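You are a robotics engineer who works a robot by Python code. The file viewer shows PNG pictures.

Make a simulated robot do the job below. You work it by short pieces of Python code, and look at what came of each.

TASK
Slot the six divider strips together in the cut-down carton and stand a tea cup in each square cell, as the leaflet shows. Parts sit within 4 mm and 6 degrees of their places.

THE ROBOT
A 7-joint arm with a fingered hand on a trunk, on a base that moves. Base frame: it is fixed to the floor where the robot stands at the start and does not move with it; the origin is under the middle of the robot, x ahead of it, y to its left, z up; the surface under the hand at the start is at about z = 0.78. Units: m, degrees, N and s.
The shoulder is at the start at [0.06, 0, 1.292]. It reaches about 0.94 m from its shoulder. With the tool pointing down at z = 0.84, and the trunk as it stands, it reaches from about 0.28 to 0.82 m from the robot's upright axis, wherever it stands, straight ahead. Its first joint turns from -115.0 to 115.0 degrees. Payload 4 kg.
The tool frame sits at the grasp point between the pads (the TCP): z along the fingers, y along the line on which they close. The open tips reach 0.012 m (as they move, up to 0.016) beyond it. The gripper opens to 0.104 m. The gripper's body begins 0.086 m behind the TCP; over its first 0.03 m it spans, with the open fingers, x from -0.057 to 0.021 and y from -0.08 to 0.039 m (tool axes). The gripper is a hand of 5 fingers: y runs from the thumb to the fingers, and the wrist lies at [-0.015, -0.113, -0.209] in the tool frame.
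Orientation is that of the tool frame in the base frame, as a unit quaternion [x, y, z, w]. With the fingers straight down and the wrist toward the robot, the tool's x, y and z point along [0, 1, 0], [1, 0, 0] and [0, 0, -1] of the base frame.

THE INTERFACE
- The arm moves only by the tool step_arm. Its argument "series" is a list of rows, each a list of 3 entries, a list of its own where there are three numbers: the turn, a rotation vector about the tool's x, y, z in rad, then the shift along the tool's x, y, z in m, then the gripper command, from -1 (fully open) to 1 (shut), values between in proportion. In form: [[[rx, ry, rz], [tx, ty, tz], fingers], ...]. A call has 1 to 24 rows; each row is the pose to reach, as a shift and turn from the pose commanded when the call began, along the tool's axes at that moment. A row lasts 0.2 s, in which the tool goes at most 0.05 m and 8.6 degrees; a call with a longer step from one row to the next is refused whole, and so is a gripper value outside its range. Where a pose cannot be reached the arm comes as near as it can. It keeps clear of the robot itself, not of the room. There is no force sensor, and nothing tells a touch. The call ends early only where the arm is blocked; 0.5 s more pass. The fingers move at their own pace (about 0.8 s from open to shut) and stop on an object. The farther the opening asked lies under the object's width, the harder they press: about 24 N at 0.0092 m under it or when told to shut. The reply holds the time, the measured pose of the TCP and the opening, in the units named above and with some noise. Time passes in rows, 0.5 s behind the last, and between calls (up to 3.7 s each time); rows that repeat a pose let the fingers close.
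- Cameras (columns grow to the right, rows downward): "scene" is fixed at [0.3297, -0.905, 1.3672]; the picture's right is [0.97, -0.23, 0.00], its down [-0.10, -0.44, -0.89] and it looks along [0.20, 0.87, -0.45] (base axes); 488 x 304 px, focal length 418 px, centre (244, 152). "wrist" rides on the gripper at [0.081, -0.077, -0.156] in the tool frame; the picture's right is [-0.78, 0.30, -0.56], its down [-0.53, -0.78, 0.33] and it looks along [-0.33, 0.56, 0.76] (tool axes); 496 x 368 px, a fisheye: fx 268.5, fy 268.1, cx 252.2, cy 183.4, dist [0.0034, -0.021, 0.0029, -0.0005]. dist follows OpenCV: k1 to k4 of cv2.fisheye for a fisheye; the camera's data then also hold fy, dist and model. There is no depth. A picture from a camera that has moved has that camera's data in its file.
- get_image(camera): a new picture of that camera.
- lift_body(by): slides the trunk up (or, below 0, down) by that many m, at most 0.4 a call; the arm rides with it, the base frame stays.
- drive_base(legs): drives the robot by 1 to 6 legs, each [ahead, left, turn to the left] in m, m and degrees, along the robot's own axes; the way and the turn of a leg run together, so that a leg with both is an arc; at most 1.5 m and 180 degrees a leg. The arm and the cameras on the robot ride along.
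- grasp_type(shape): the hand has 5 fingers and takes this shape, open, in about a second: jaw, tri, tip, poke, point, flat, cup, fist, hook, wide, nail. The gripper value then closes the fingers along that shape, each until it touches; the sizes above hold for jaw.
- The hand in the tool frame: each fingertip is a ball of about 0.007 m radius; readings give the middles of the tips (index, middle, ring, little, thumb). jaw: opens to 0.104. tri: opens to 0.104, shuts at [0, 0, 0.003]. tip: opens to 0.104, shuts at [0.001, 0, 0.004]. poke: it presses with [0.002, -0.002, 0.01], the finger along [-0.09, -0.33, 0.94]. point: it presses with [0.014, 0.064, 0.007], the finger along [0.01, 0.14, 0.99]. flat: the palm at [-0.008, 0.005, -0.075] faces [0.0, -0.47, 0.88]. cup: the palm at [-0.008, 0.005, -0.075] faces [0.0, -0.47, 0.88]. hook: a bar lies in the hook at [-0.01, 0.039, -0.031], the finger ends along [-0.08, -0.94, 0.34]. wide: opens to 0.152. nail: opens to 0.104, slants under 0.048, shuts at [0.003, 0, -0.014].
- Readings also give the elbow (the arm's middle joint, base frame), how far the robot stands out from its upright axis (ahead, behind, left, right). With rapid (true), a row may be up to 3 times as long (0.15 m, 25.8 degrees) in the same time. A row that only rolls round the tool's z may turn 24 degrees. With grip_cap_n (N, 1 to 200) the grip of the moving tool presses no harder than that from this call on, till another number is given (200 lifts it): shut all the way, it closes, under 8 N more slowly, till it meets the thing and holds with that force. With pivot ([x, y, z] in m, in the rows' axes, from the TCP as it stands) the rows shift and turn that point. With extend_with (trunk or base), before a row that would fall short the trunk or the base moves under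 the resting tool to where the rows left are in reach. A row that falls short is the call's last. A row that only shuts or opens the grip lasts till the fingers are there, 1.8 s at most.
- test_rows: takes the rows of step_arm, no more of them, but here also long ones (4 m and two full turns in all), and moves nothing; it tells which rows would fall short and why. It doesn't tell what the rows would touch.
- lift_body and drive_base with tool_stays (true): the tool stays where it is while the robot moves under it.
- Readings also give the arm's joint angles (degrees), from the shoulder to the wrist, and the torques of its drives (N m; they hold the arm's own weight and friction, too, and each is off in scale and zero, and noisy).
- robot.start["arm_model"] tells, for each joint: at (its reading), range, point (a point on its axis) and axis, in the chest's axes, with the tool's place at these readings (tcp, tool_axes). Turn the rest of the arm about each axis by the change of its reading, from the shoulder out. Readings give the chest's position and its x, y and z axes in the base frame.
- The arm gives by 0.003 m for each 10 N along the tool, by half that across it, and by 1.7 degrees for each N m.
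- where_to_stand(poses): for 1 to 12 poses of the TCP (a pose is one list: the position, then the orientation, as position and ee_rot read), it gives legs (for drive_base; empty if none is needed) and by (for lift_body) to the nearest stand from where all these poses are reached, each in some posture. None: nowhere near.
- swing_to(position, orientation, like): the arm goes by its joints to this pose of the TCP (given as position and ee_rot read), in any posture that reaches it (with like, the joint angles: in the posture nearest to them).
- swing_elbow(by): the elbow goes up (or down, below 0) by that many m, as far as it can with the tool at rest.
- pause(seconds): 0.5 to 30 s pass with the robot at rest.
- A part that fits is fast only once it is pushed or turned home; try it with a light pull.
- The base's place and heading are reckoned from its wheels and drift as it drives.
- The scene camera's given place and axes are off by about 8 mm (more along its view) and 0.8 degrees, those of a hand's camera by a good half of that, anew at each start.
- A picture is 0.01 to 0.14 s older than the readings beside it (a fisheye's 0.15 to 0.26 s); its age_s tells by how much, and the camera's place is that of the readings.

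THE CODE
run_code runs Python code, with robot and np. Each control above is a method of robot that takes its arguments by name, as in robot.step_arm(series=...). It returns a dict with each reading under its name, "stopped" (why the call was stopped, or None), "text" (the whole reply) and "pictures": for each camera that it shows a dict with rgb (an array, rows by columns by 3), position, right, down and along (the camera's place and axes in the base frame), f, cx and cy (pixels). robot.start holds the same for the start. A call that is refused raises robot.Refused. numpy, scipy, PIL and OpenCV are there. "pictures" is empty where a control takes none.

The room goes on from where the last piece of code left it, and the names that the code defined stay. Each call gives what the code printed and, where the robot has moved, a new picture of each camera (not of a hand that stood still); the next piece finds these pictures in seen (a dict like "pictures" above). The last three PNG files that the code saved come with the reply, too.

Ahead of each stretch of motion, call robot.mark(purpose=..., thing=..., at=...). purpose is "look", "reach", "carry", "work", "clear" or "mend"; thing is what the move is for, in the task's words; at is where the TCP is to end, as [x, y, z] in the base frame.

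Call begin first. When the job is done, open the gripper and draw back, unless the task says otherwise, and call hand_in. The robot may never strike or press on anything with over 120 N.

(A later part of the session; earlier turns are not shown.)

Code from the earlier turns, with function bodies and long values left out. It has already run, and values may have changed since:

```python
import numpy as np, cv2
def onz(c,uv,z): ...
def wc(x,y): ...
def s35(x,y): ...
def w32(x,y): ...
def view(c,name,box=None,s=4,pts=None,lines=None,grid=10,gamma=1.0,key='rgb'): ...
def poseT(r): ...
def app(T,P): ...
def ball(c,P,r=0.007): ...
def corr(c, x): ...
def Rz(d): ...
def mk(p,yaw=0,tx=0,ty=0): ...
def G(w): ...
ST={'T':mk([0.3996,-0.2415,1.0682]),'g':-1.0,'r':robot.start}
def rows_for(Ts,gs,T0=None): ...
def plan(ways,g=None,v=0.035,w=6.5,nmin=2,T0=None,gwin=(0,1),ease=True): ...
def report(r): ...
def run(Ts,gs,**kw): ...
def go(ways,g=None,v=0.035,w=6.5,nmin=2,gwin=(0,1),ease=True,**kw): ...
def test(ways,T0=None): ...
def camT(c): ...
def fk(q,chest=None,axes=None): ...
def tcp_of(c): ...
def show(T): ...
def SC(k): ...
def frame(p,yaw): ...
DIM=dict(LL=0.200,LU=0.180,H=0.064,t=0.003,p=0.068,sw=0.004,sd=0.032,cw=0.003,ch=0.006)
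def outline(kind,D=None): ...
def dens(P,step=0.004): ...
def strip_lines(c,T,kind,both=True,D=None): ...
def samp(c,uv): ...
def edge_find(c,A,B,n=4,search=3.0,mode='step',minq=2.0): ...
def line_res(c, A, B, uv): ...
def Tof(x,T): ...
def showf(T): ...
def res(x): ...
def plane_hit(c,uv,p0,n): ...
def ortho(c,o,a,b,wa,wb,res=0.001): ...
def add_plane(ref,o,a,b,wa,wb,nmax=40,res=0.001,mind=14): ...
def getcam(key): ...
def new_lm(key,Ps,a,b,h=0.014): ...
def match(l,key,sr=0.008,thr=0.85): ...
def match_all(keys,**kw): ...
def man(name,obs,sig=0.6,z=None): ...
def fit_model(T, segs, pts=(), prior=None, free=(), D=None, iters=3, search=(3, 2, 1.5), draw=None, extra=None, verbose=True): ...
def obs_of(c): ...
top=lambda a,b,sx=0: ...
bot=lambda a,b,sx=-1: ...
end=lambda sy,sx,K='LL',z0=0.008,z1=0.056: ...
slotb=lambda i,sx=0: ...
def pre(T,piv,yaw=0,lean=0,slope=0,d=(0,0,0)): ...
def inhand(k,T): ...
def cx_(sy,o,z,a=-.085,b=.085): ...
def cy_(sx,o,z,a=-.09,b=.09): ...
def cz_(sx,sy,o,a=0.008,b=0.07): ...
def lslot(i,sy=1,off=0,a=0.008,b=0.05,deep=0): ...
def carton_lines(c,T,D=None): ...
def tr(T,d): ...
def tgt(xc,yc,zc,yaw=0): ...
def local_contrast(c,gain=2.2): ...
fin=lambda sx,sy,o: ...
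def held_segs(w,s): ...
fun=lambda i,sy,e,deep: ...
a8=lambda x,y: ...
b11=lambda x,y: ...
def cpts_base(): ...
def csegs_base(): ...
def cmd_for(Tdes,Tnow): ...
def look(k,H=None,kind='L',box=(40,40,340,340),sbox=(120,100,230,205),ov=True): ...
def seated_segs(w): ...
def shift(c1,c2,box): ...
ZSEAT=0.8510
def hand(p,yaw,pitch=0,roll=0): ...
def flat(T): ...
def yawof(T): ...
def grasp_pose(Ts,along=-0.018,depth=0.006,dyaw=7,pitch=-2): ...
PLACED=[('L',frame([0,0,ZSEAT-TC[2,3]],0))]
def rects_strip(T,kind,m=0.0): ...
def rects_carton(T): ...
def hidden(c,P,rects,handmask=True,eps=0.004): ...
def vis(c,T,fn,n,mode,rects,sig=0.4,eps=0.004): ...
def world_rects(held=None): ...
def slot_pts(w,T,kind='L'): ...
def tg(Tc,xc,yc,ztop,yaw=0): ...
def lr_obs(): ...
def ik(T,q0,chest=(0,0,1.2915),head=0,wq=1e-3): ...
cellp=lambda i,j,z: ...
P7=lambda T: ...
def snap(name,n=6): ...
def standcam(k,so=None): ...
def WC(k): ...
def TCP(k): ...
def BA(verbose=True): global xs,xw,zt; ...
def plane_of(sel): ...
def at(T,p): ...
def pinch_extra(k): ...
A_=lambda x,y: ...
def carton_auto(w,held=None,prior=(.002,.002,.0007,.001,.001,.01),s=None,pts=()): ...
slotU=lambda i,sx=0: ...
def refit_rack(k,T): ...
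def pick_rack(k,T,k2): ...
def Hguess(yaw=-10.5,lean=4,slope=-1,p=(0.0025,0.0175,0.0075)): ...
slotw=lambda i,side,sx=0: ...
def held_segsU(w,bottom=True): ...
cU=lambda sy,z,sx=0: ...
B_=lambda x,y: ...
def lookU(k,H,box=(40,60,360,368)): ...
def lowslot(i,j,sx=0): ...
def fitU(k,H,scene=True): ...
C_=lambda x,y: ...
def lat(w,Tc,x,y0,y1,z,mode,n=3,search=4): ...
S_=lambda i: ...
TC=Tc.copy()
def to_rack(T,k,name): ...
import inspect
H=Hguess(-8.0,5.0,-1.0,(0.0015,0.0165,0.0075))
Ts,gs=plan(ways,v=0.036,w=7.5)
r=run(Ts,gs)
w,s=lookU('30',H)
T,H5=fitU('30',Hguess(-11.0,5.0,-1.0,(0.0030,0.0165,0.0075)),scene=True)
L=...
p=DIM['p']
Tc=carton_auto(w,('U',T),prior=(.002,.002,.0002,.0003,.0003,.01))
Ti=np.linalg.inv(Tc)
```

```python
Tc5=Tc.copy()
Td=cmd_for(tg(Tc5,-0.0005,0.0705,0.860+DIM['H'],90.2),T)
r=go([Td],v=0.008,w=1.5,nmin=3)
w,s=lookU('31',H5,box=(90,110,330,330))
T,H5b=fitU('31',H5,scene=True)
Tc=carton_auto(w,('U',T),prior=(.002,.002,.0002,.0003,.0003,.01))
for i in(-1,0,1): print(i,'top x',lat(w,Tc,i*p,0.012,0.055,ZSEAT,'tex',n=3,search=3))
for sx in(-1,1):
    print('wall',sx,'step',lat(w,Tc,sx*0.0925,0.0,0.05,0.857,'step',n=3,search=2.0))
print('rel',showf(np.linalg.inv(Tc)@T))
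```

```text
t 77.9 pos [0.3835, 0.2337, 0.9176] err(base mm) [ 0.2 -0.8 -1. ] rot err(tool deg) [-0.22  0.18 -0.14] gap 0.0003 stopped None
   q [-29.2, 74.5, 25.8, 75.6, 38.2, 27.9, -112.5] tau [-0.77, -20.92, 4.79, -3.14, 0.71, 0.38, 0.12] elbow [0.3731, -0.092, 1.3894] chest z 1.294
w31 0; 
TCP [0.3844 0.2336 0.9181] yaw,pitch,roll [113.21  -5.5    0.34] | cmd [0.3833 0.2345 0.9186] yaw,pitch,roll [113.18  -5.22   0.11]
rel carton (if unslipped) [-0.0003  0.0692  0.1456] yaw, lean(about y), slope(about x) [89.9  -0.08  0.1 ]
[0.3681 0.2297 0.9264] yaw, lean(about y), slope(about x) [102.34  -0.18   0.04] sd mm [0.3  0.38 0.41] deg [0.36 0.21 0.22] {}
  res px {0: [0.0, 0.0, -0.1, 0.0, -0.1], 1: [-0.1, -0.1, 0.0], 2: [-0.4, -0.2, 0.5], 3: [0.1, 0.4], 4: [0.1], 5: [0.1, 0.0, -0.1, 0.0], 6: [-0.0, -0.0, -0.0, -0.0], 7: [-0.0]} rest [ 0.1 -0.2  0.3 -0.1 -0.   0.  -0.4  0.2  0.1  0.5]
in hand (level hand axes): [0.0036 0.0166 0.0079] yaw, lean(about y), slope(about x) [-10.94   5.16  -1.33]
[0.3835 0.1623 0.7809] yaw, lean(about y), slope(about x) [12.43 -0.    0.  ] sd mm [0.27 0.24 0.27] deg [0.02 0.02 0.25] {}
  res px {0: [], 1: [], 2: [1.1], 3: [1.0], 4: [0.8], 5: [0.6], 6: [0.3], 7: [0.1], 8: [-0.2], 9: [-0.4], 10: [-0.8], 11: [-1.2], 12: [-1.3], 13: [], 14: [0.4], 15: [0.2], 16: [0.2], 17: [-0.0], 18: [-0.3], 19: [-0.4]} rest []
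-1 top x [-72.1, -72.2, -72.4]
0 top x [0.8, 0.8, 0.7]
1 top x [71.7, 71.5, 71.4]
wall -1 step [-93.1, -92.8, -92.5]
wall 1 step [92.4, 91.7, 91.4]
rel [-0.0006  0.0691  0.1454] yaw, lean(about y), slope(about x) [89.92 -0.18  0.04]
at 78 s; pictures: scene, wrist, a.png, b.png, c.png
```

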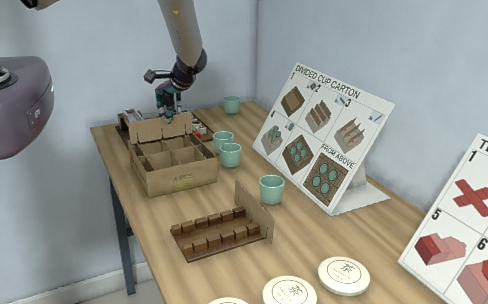

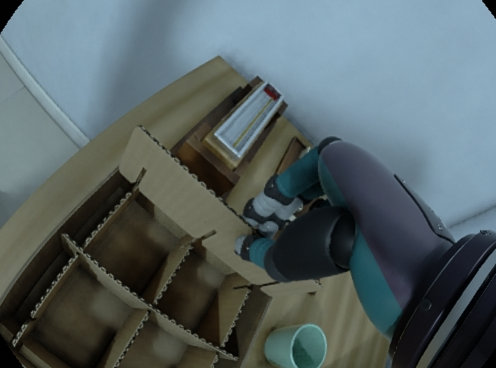

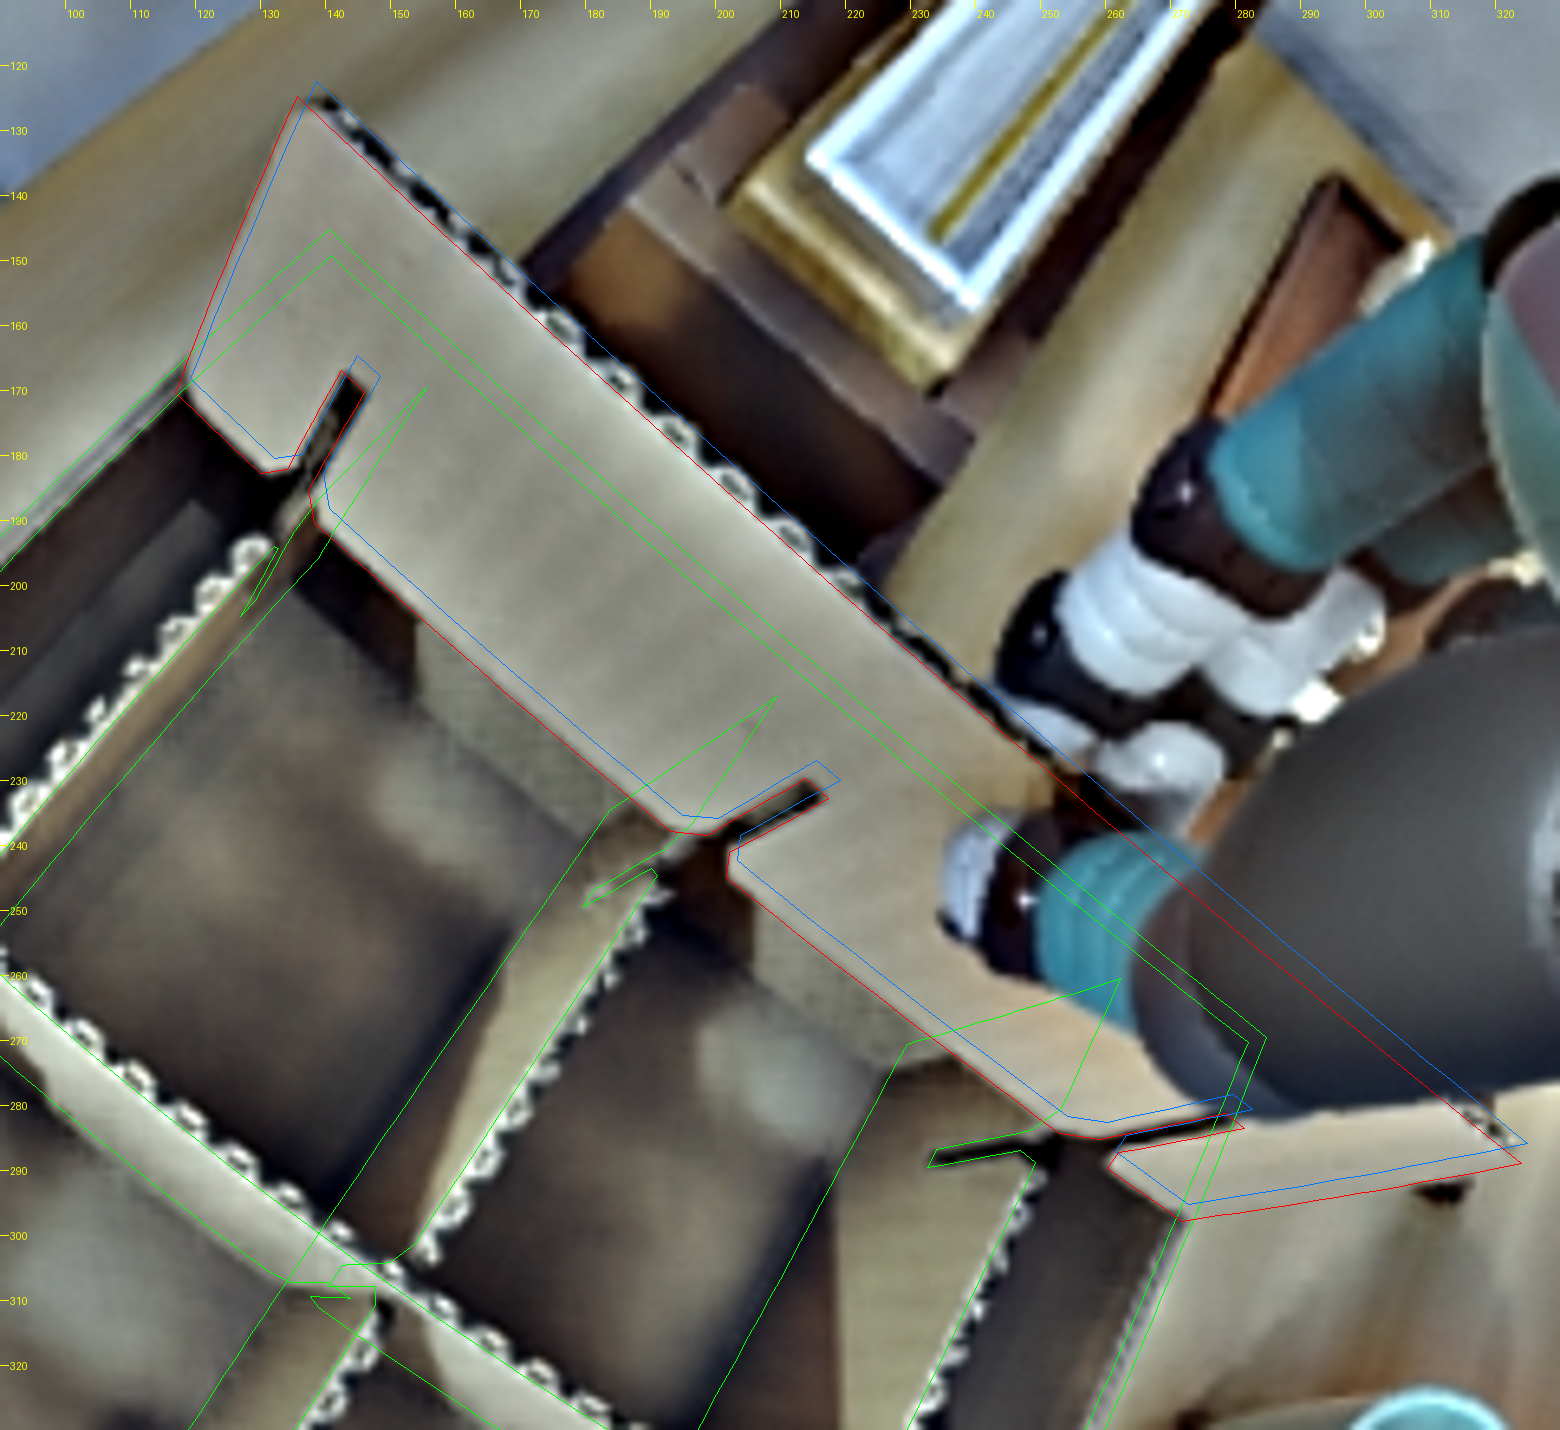

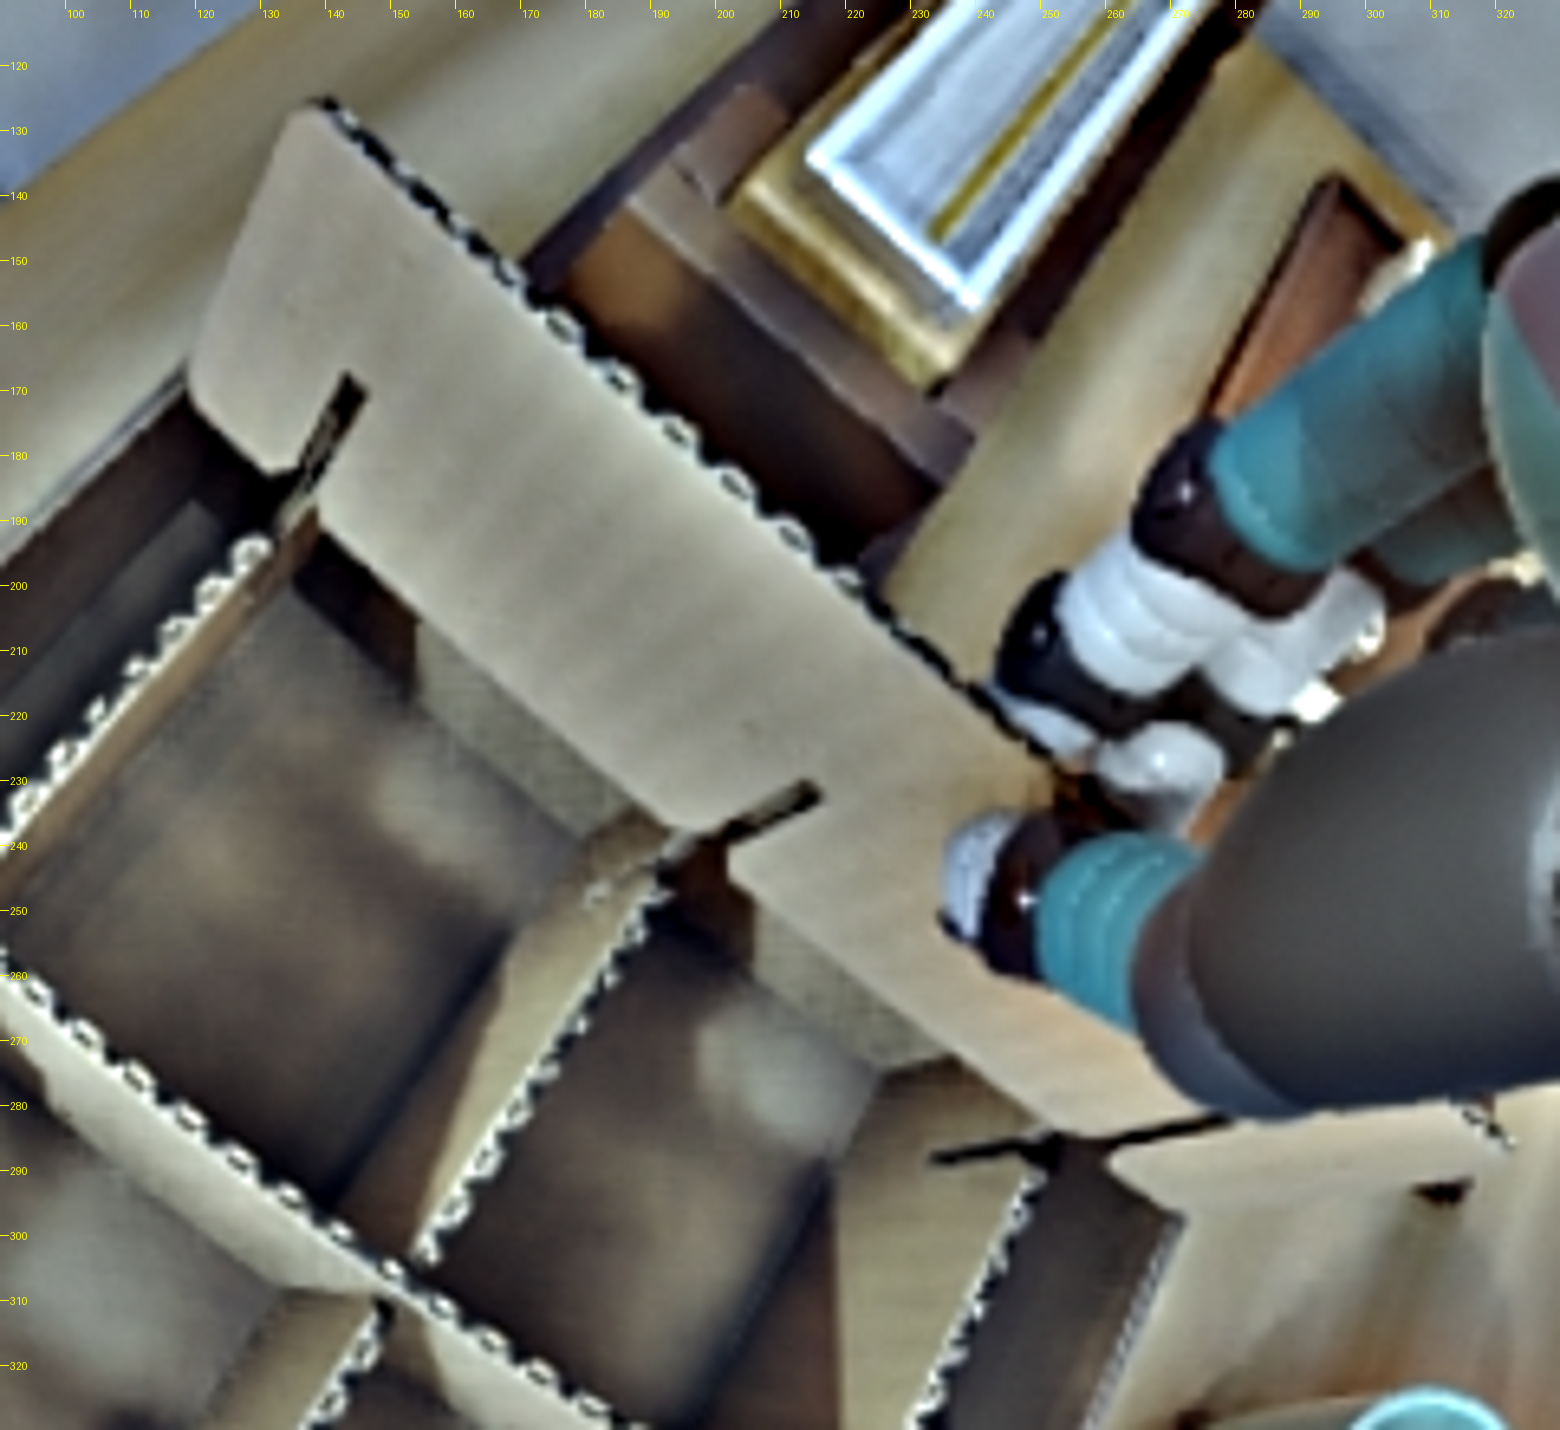

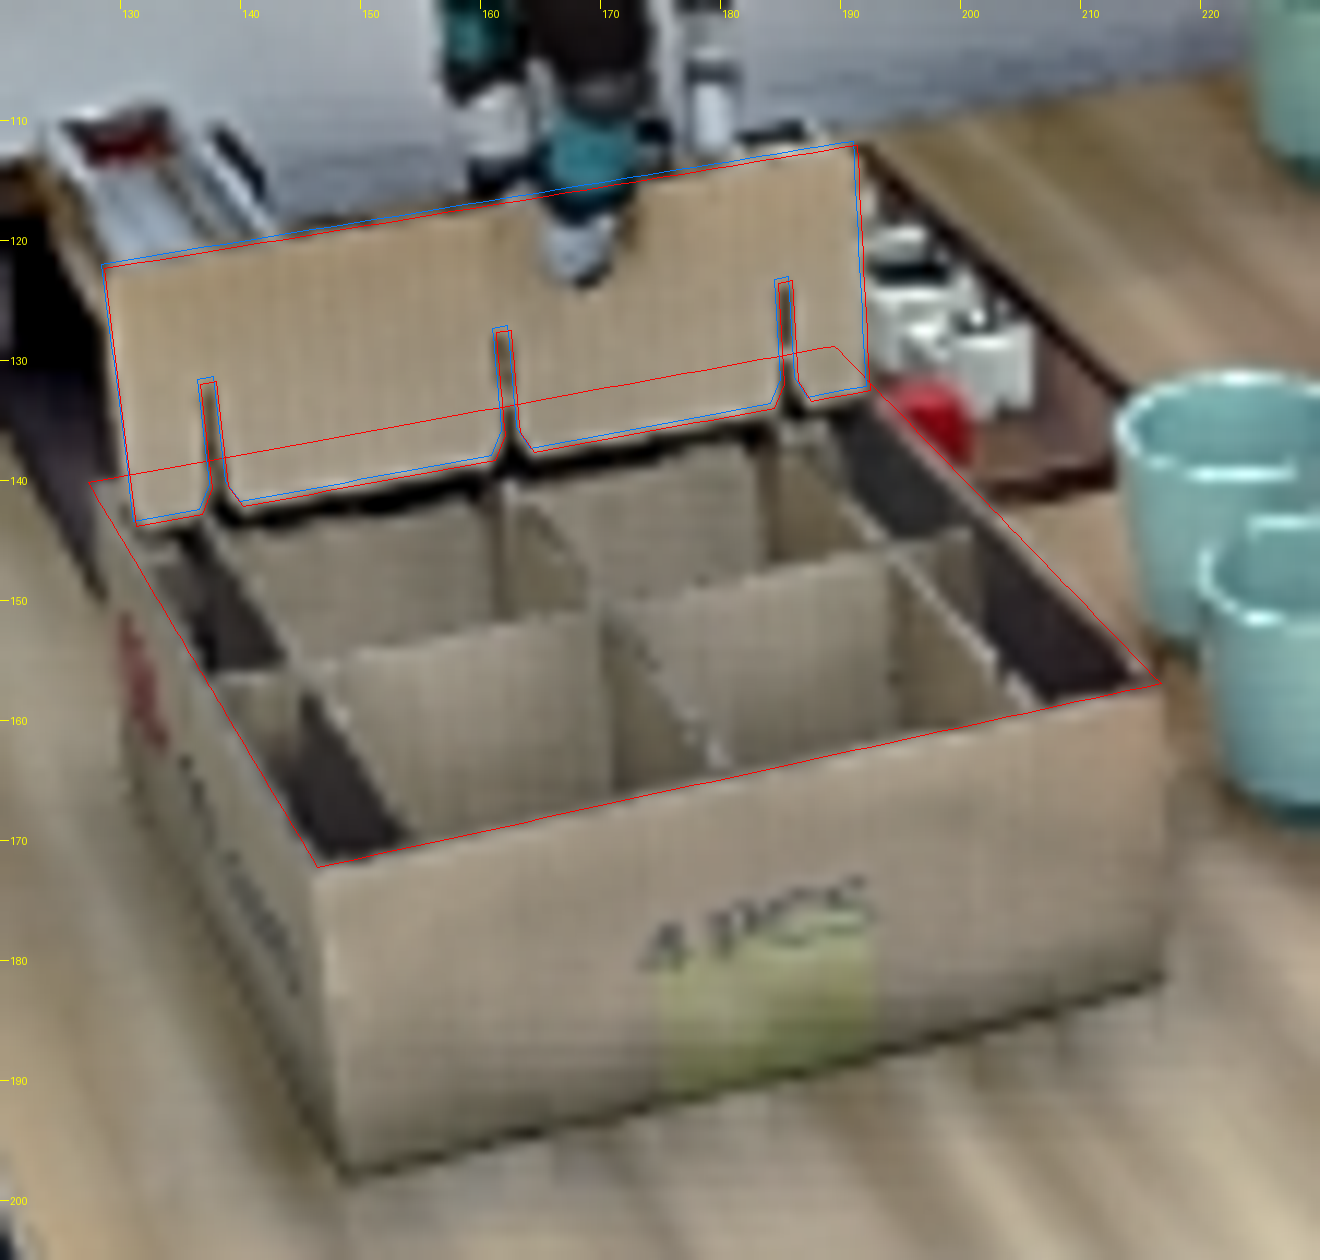

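```python
Tc5=Tc.copy()
T1=cmd_for(tg(Tc5,-0.0005,0.0702,0.853+DIM['H'],90.1),T); T2=cmd_for(tg(Tc5,-0.0003,0.0704,0.866,90.1),T)
r=go([T1,T2],v=0.008,w=1.5,nmin=3); print(r['fingertips'])
w,s=lookU('32',H5b,box=(90,110,330,330))
```

```text
t 80.3 pos [0.3849, 0.234, 0.8589] err(base mm) [ 1.6 -1.9  0.6] rot err(tool deg) [-0.11 -0.12  0.03] gap 0.0003 stopped None
   q [-29.6, 83.3, 26.6, 69.3, 36.7, 26.3, -115.2] tau [-0.72, -20.98, 5.43, -2.59, 0.76, 0.22, 0.03] elbow [0.3836, -0.0861, 1.3343] chest z 1.294
[[0.0065, 0.0059, 0.006], [-0.0094, 0.0049, 0.0026], [-0.0271, 0.0016, -0.0004], [-0.0421, 0.0026, -0.0114], [0.0001, -0.0077, 0.0029]]
w32 0; 
TCP [0.3846 0.2368 0.8581] yaw,pitch,roll [113.25  -5.2    0.03] | cmd [0.3833 0.2359 0.8583] yaw,pitch,roll [113.37  -5.04   0.1 ]
rel carton (if unslipped) [0.0004 0.0725 0.0855] yaw, lean(about y), slope(about x) [89.67  0.06 -0.32]
at 80 s; pictures: scene, wrist, a.png, b.png, c.png
```

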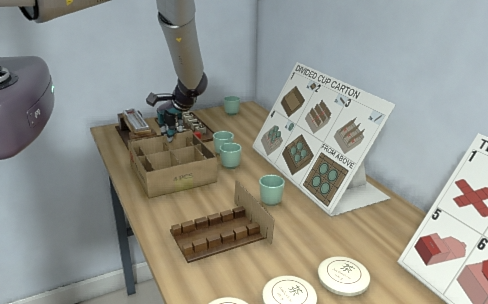

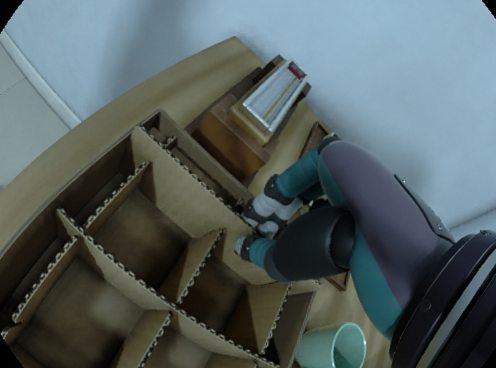

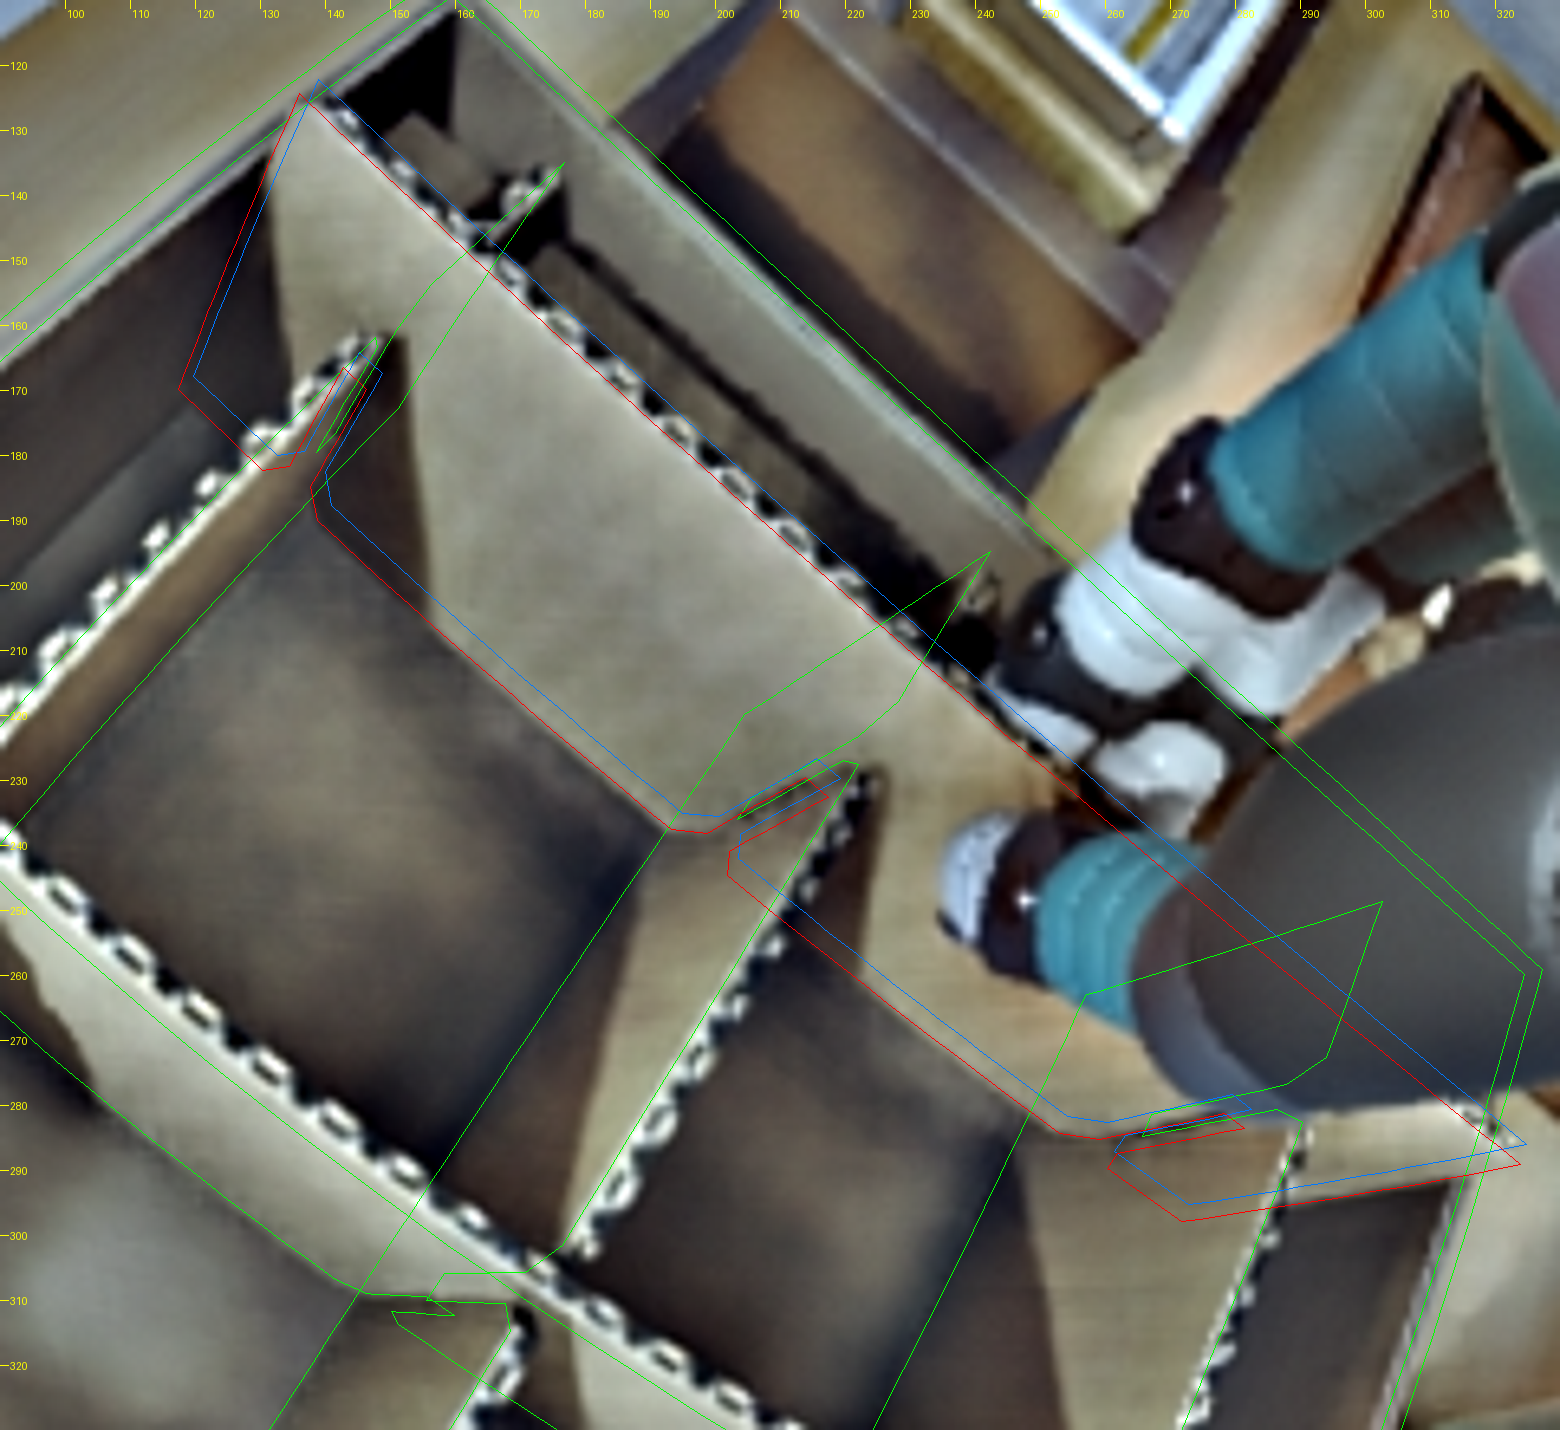

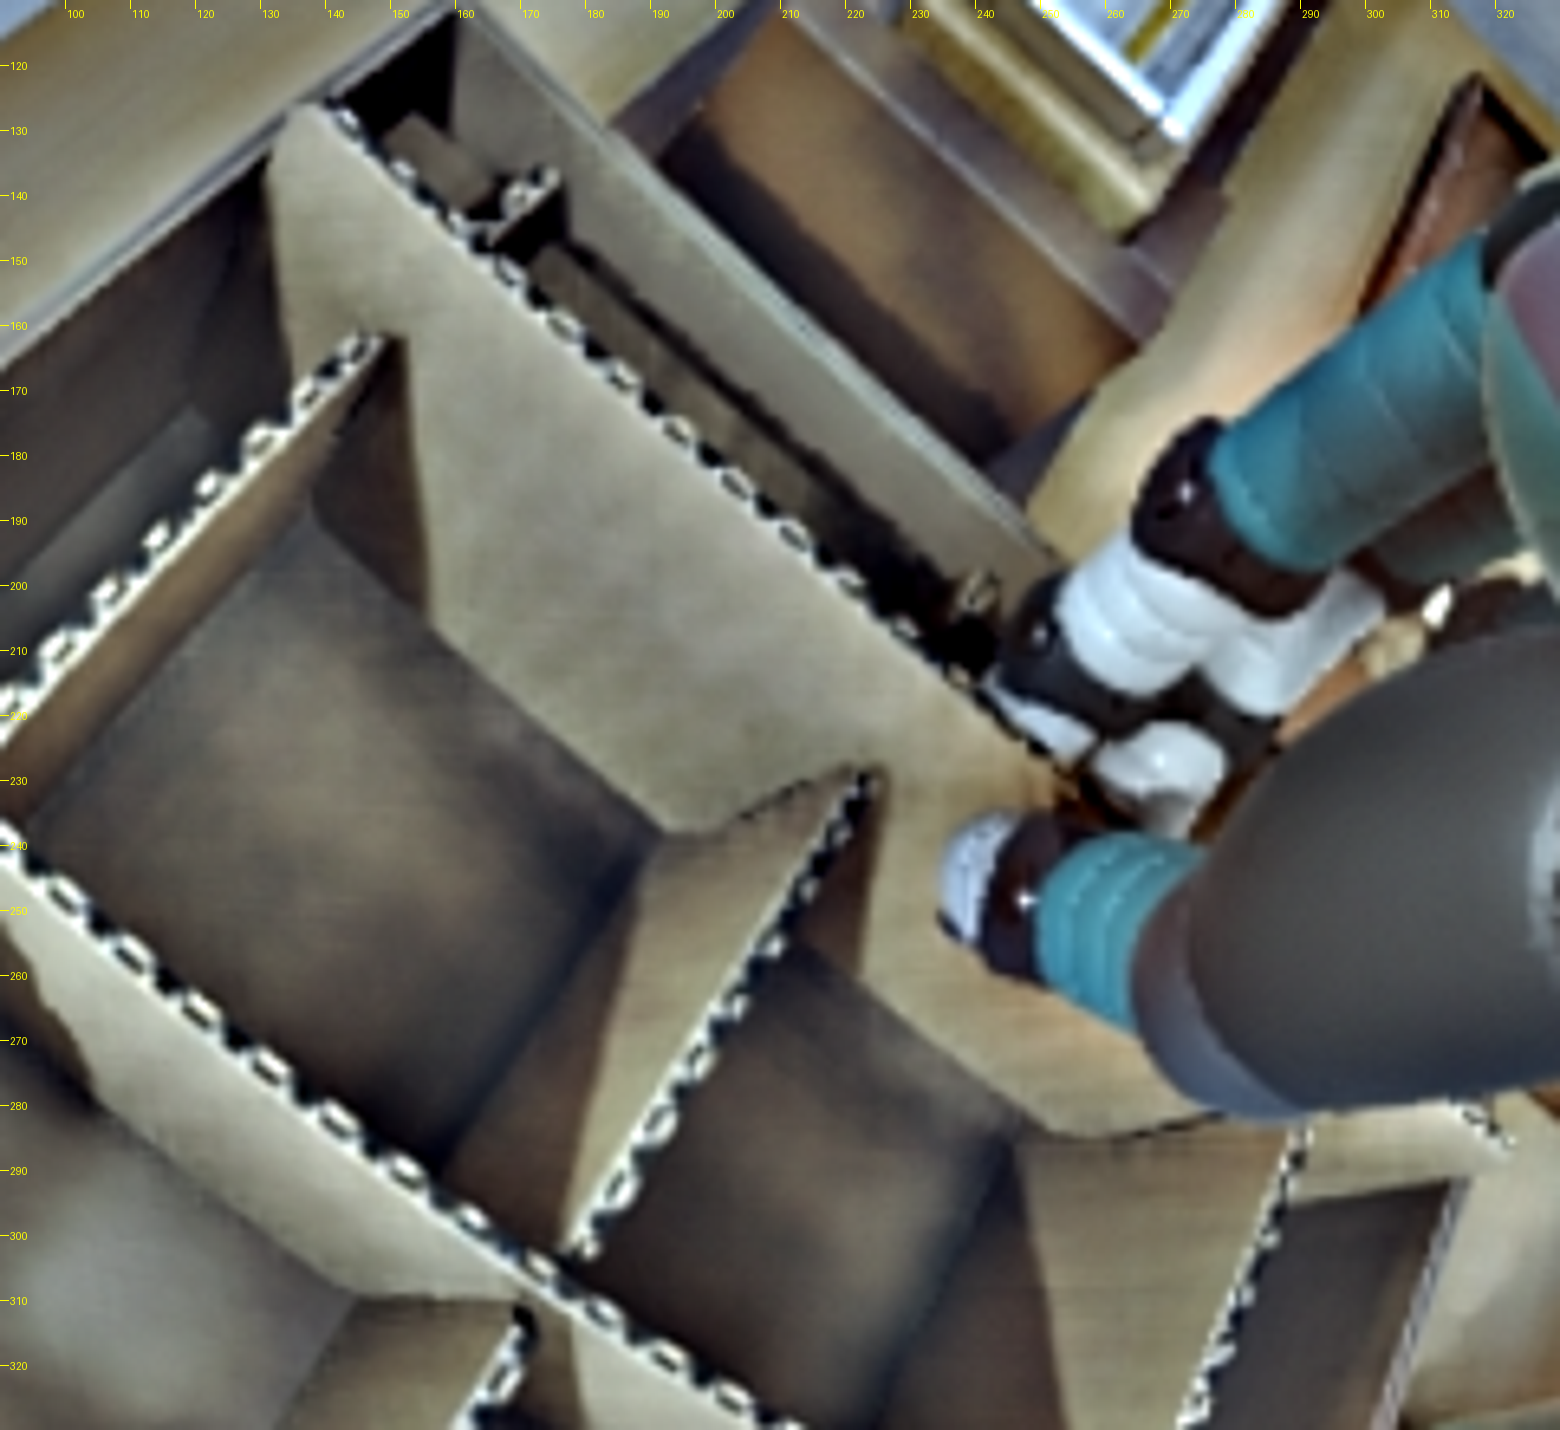

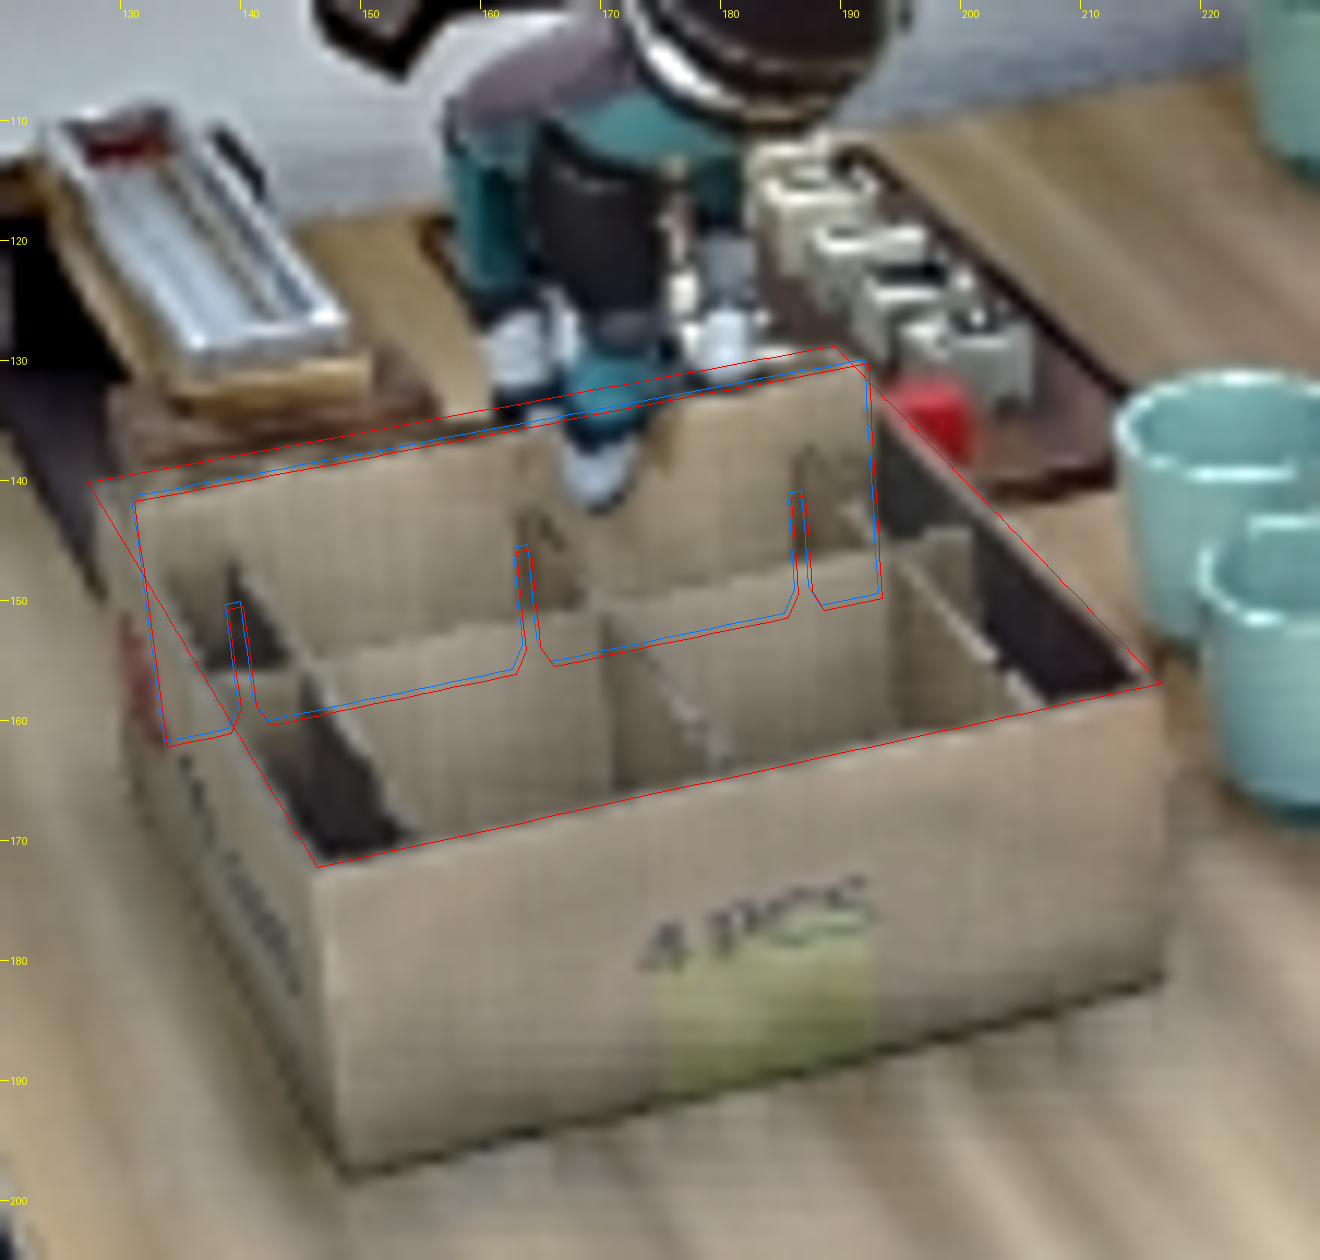

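```python
robot.mark(purpose='clear',thing='second crossing divider strip',at=[float(a) for a in ST['T'][:3,3]])
r=run([ST['T'].copy()],[G(0.0124)]); print(r['fingertips'])
PLACED.append(('U',frame([0,DIM['p'],ZSEAT-TC[2,3]],90)))
w,s=lookU('33',None,box=(60,90,340,350))
```

```text
t 81.5 pos [0.385, 0.234, 0.8589] err(base mm) [ 1.7 -1.9  0.6] rot err(tool deg) [-0.11 -0.12  0.03] gap 0.0122 stopped None
   q [-29.6, 83.3, 26.6, 69.4, 36.7, 26.2, -115.2] tau [-0.89, -21.25, 5.22, -2.57, 0.79, 0.34, 0.05] elbow [0.3849, -0.0848, 1.3343] chest z 1.294
[[0.0057, 0.0129, 0.0047], [-0.0111, 0.0132, 0.0032], [-0.0266, 0.0136, -0.0005], [-0.0415, 0.0151, -0.0111], [0.0, -0.0135, 0.0026]]
w33 0; 
TCP [0.3847 0.2369 0.8581] yaw,pitch,roll [113.22  -5.21   0.01] | cmd [0.3833 0.2359 0.8583] yaw,pitch,roll [113.37  -5.04   0.1 ]
at 82 s; pictures: scene, wrist, a.png, b.png, c.png
```

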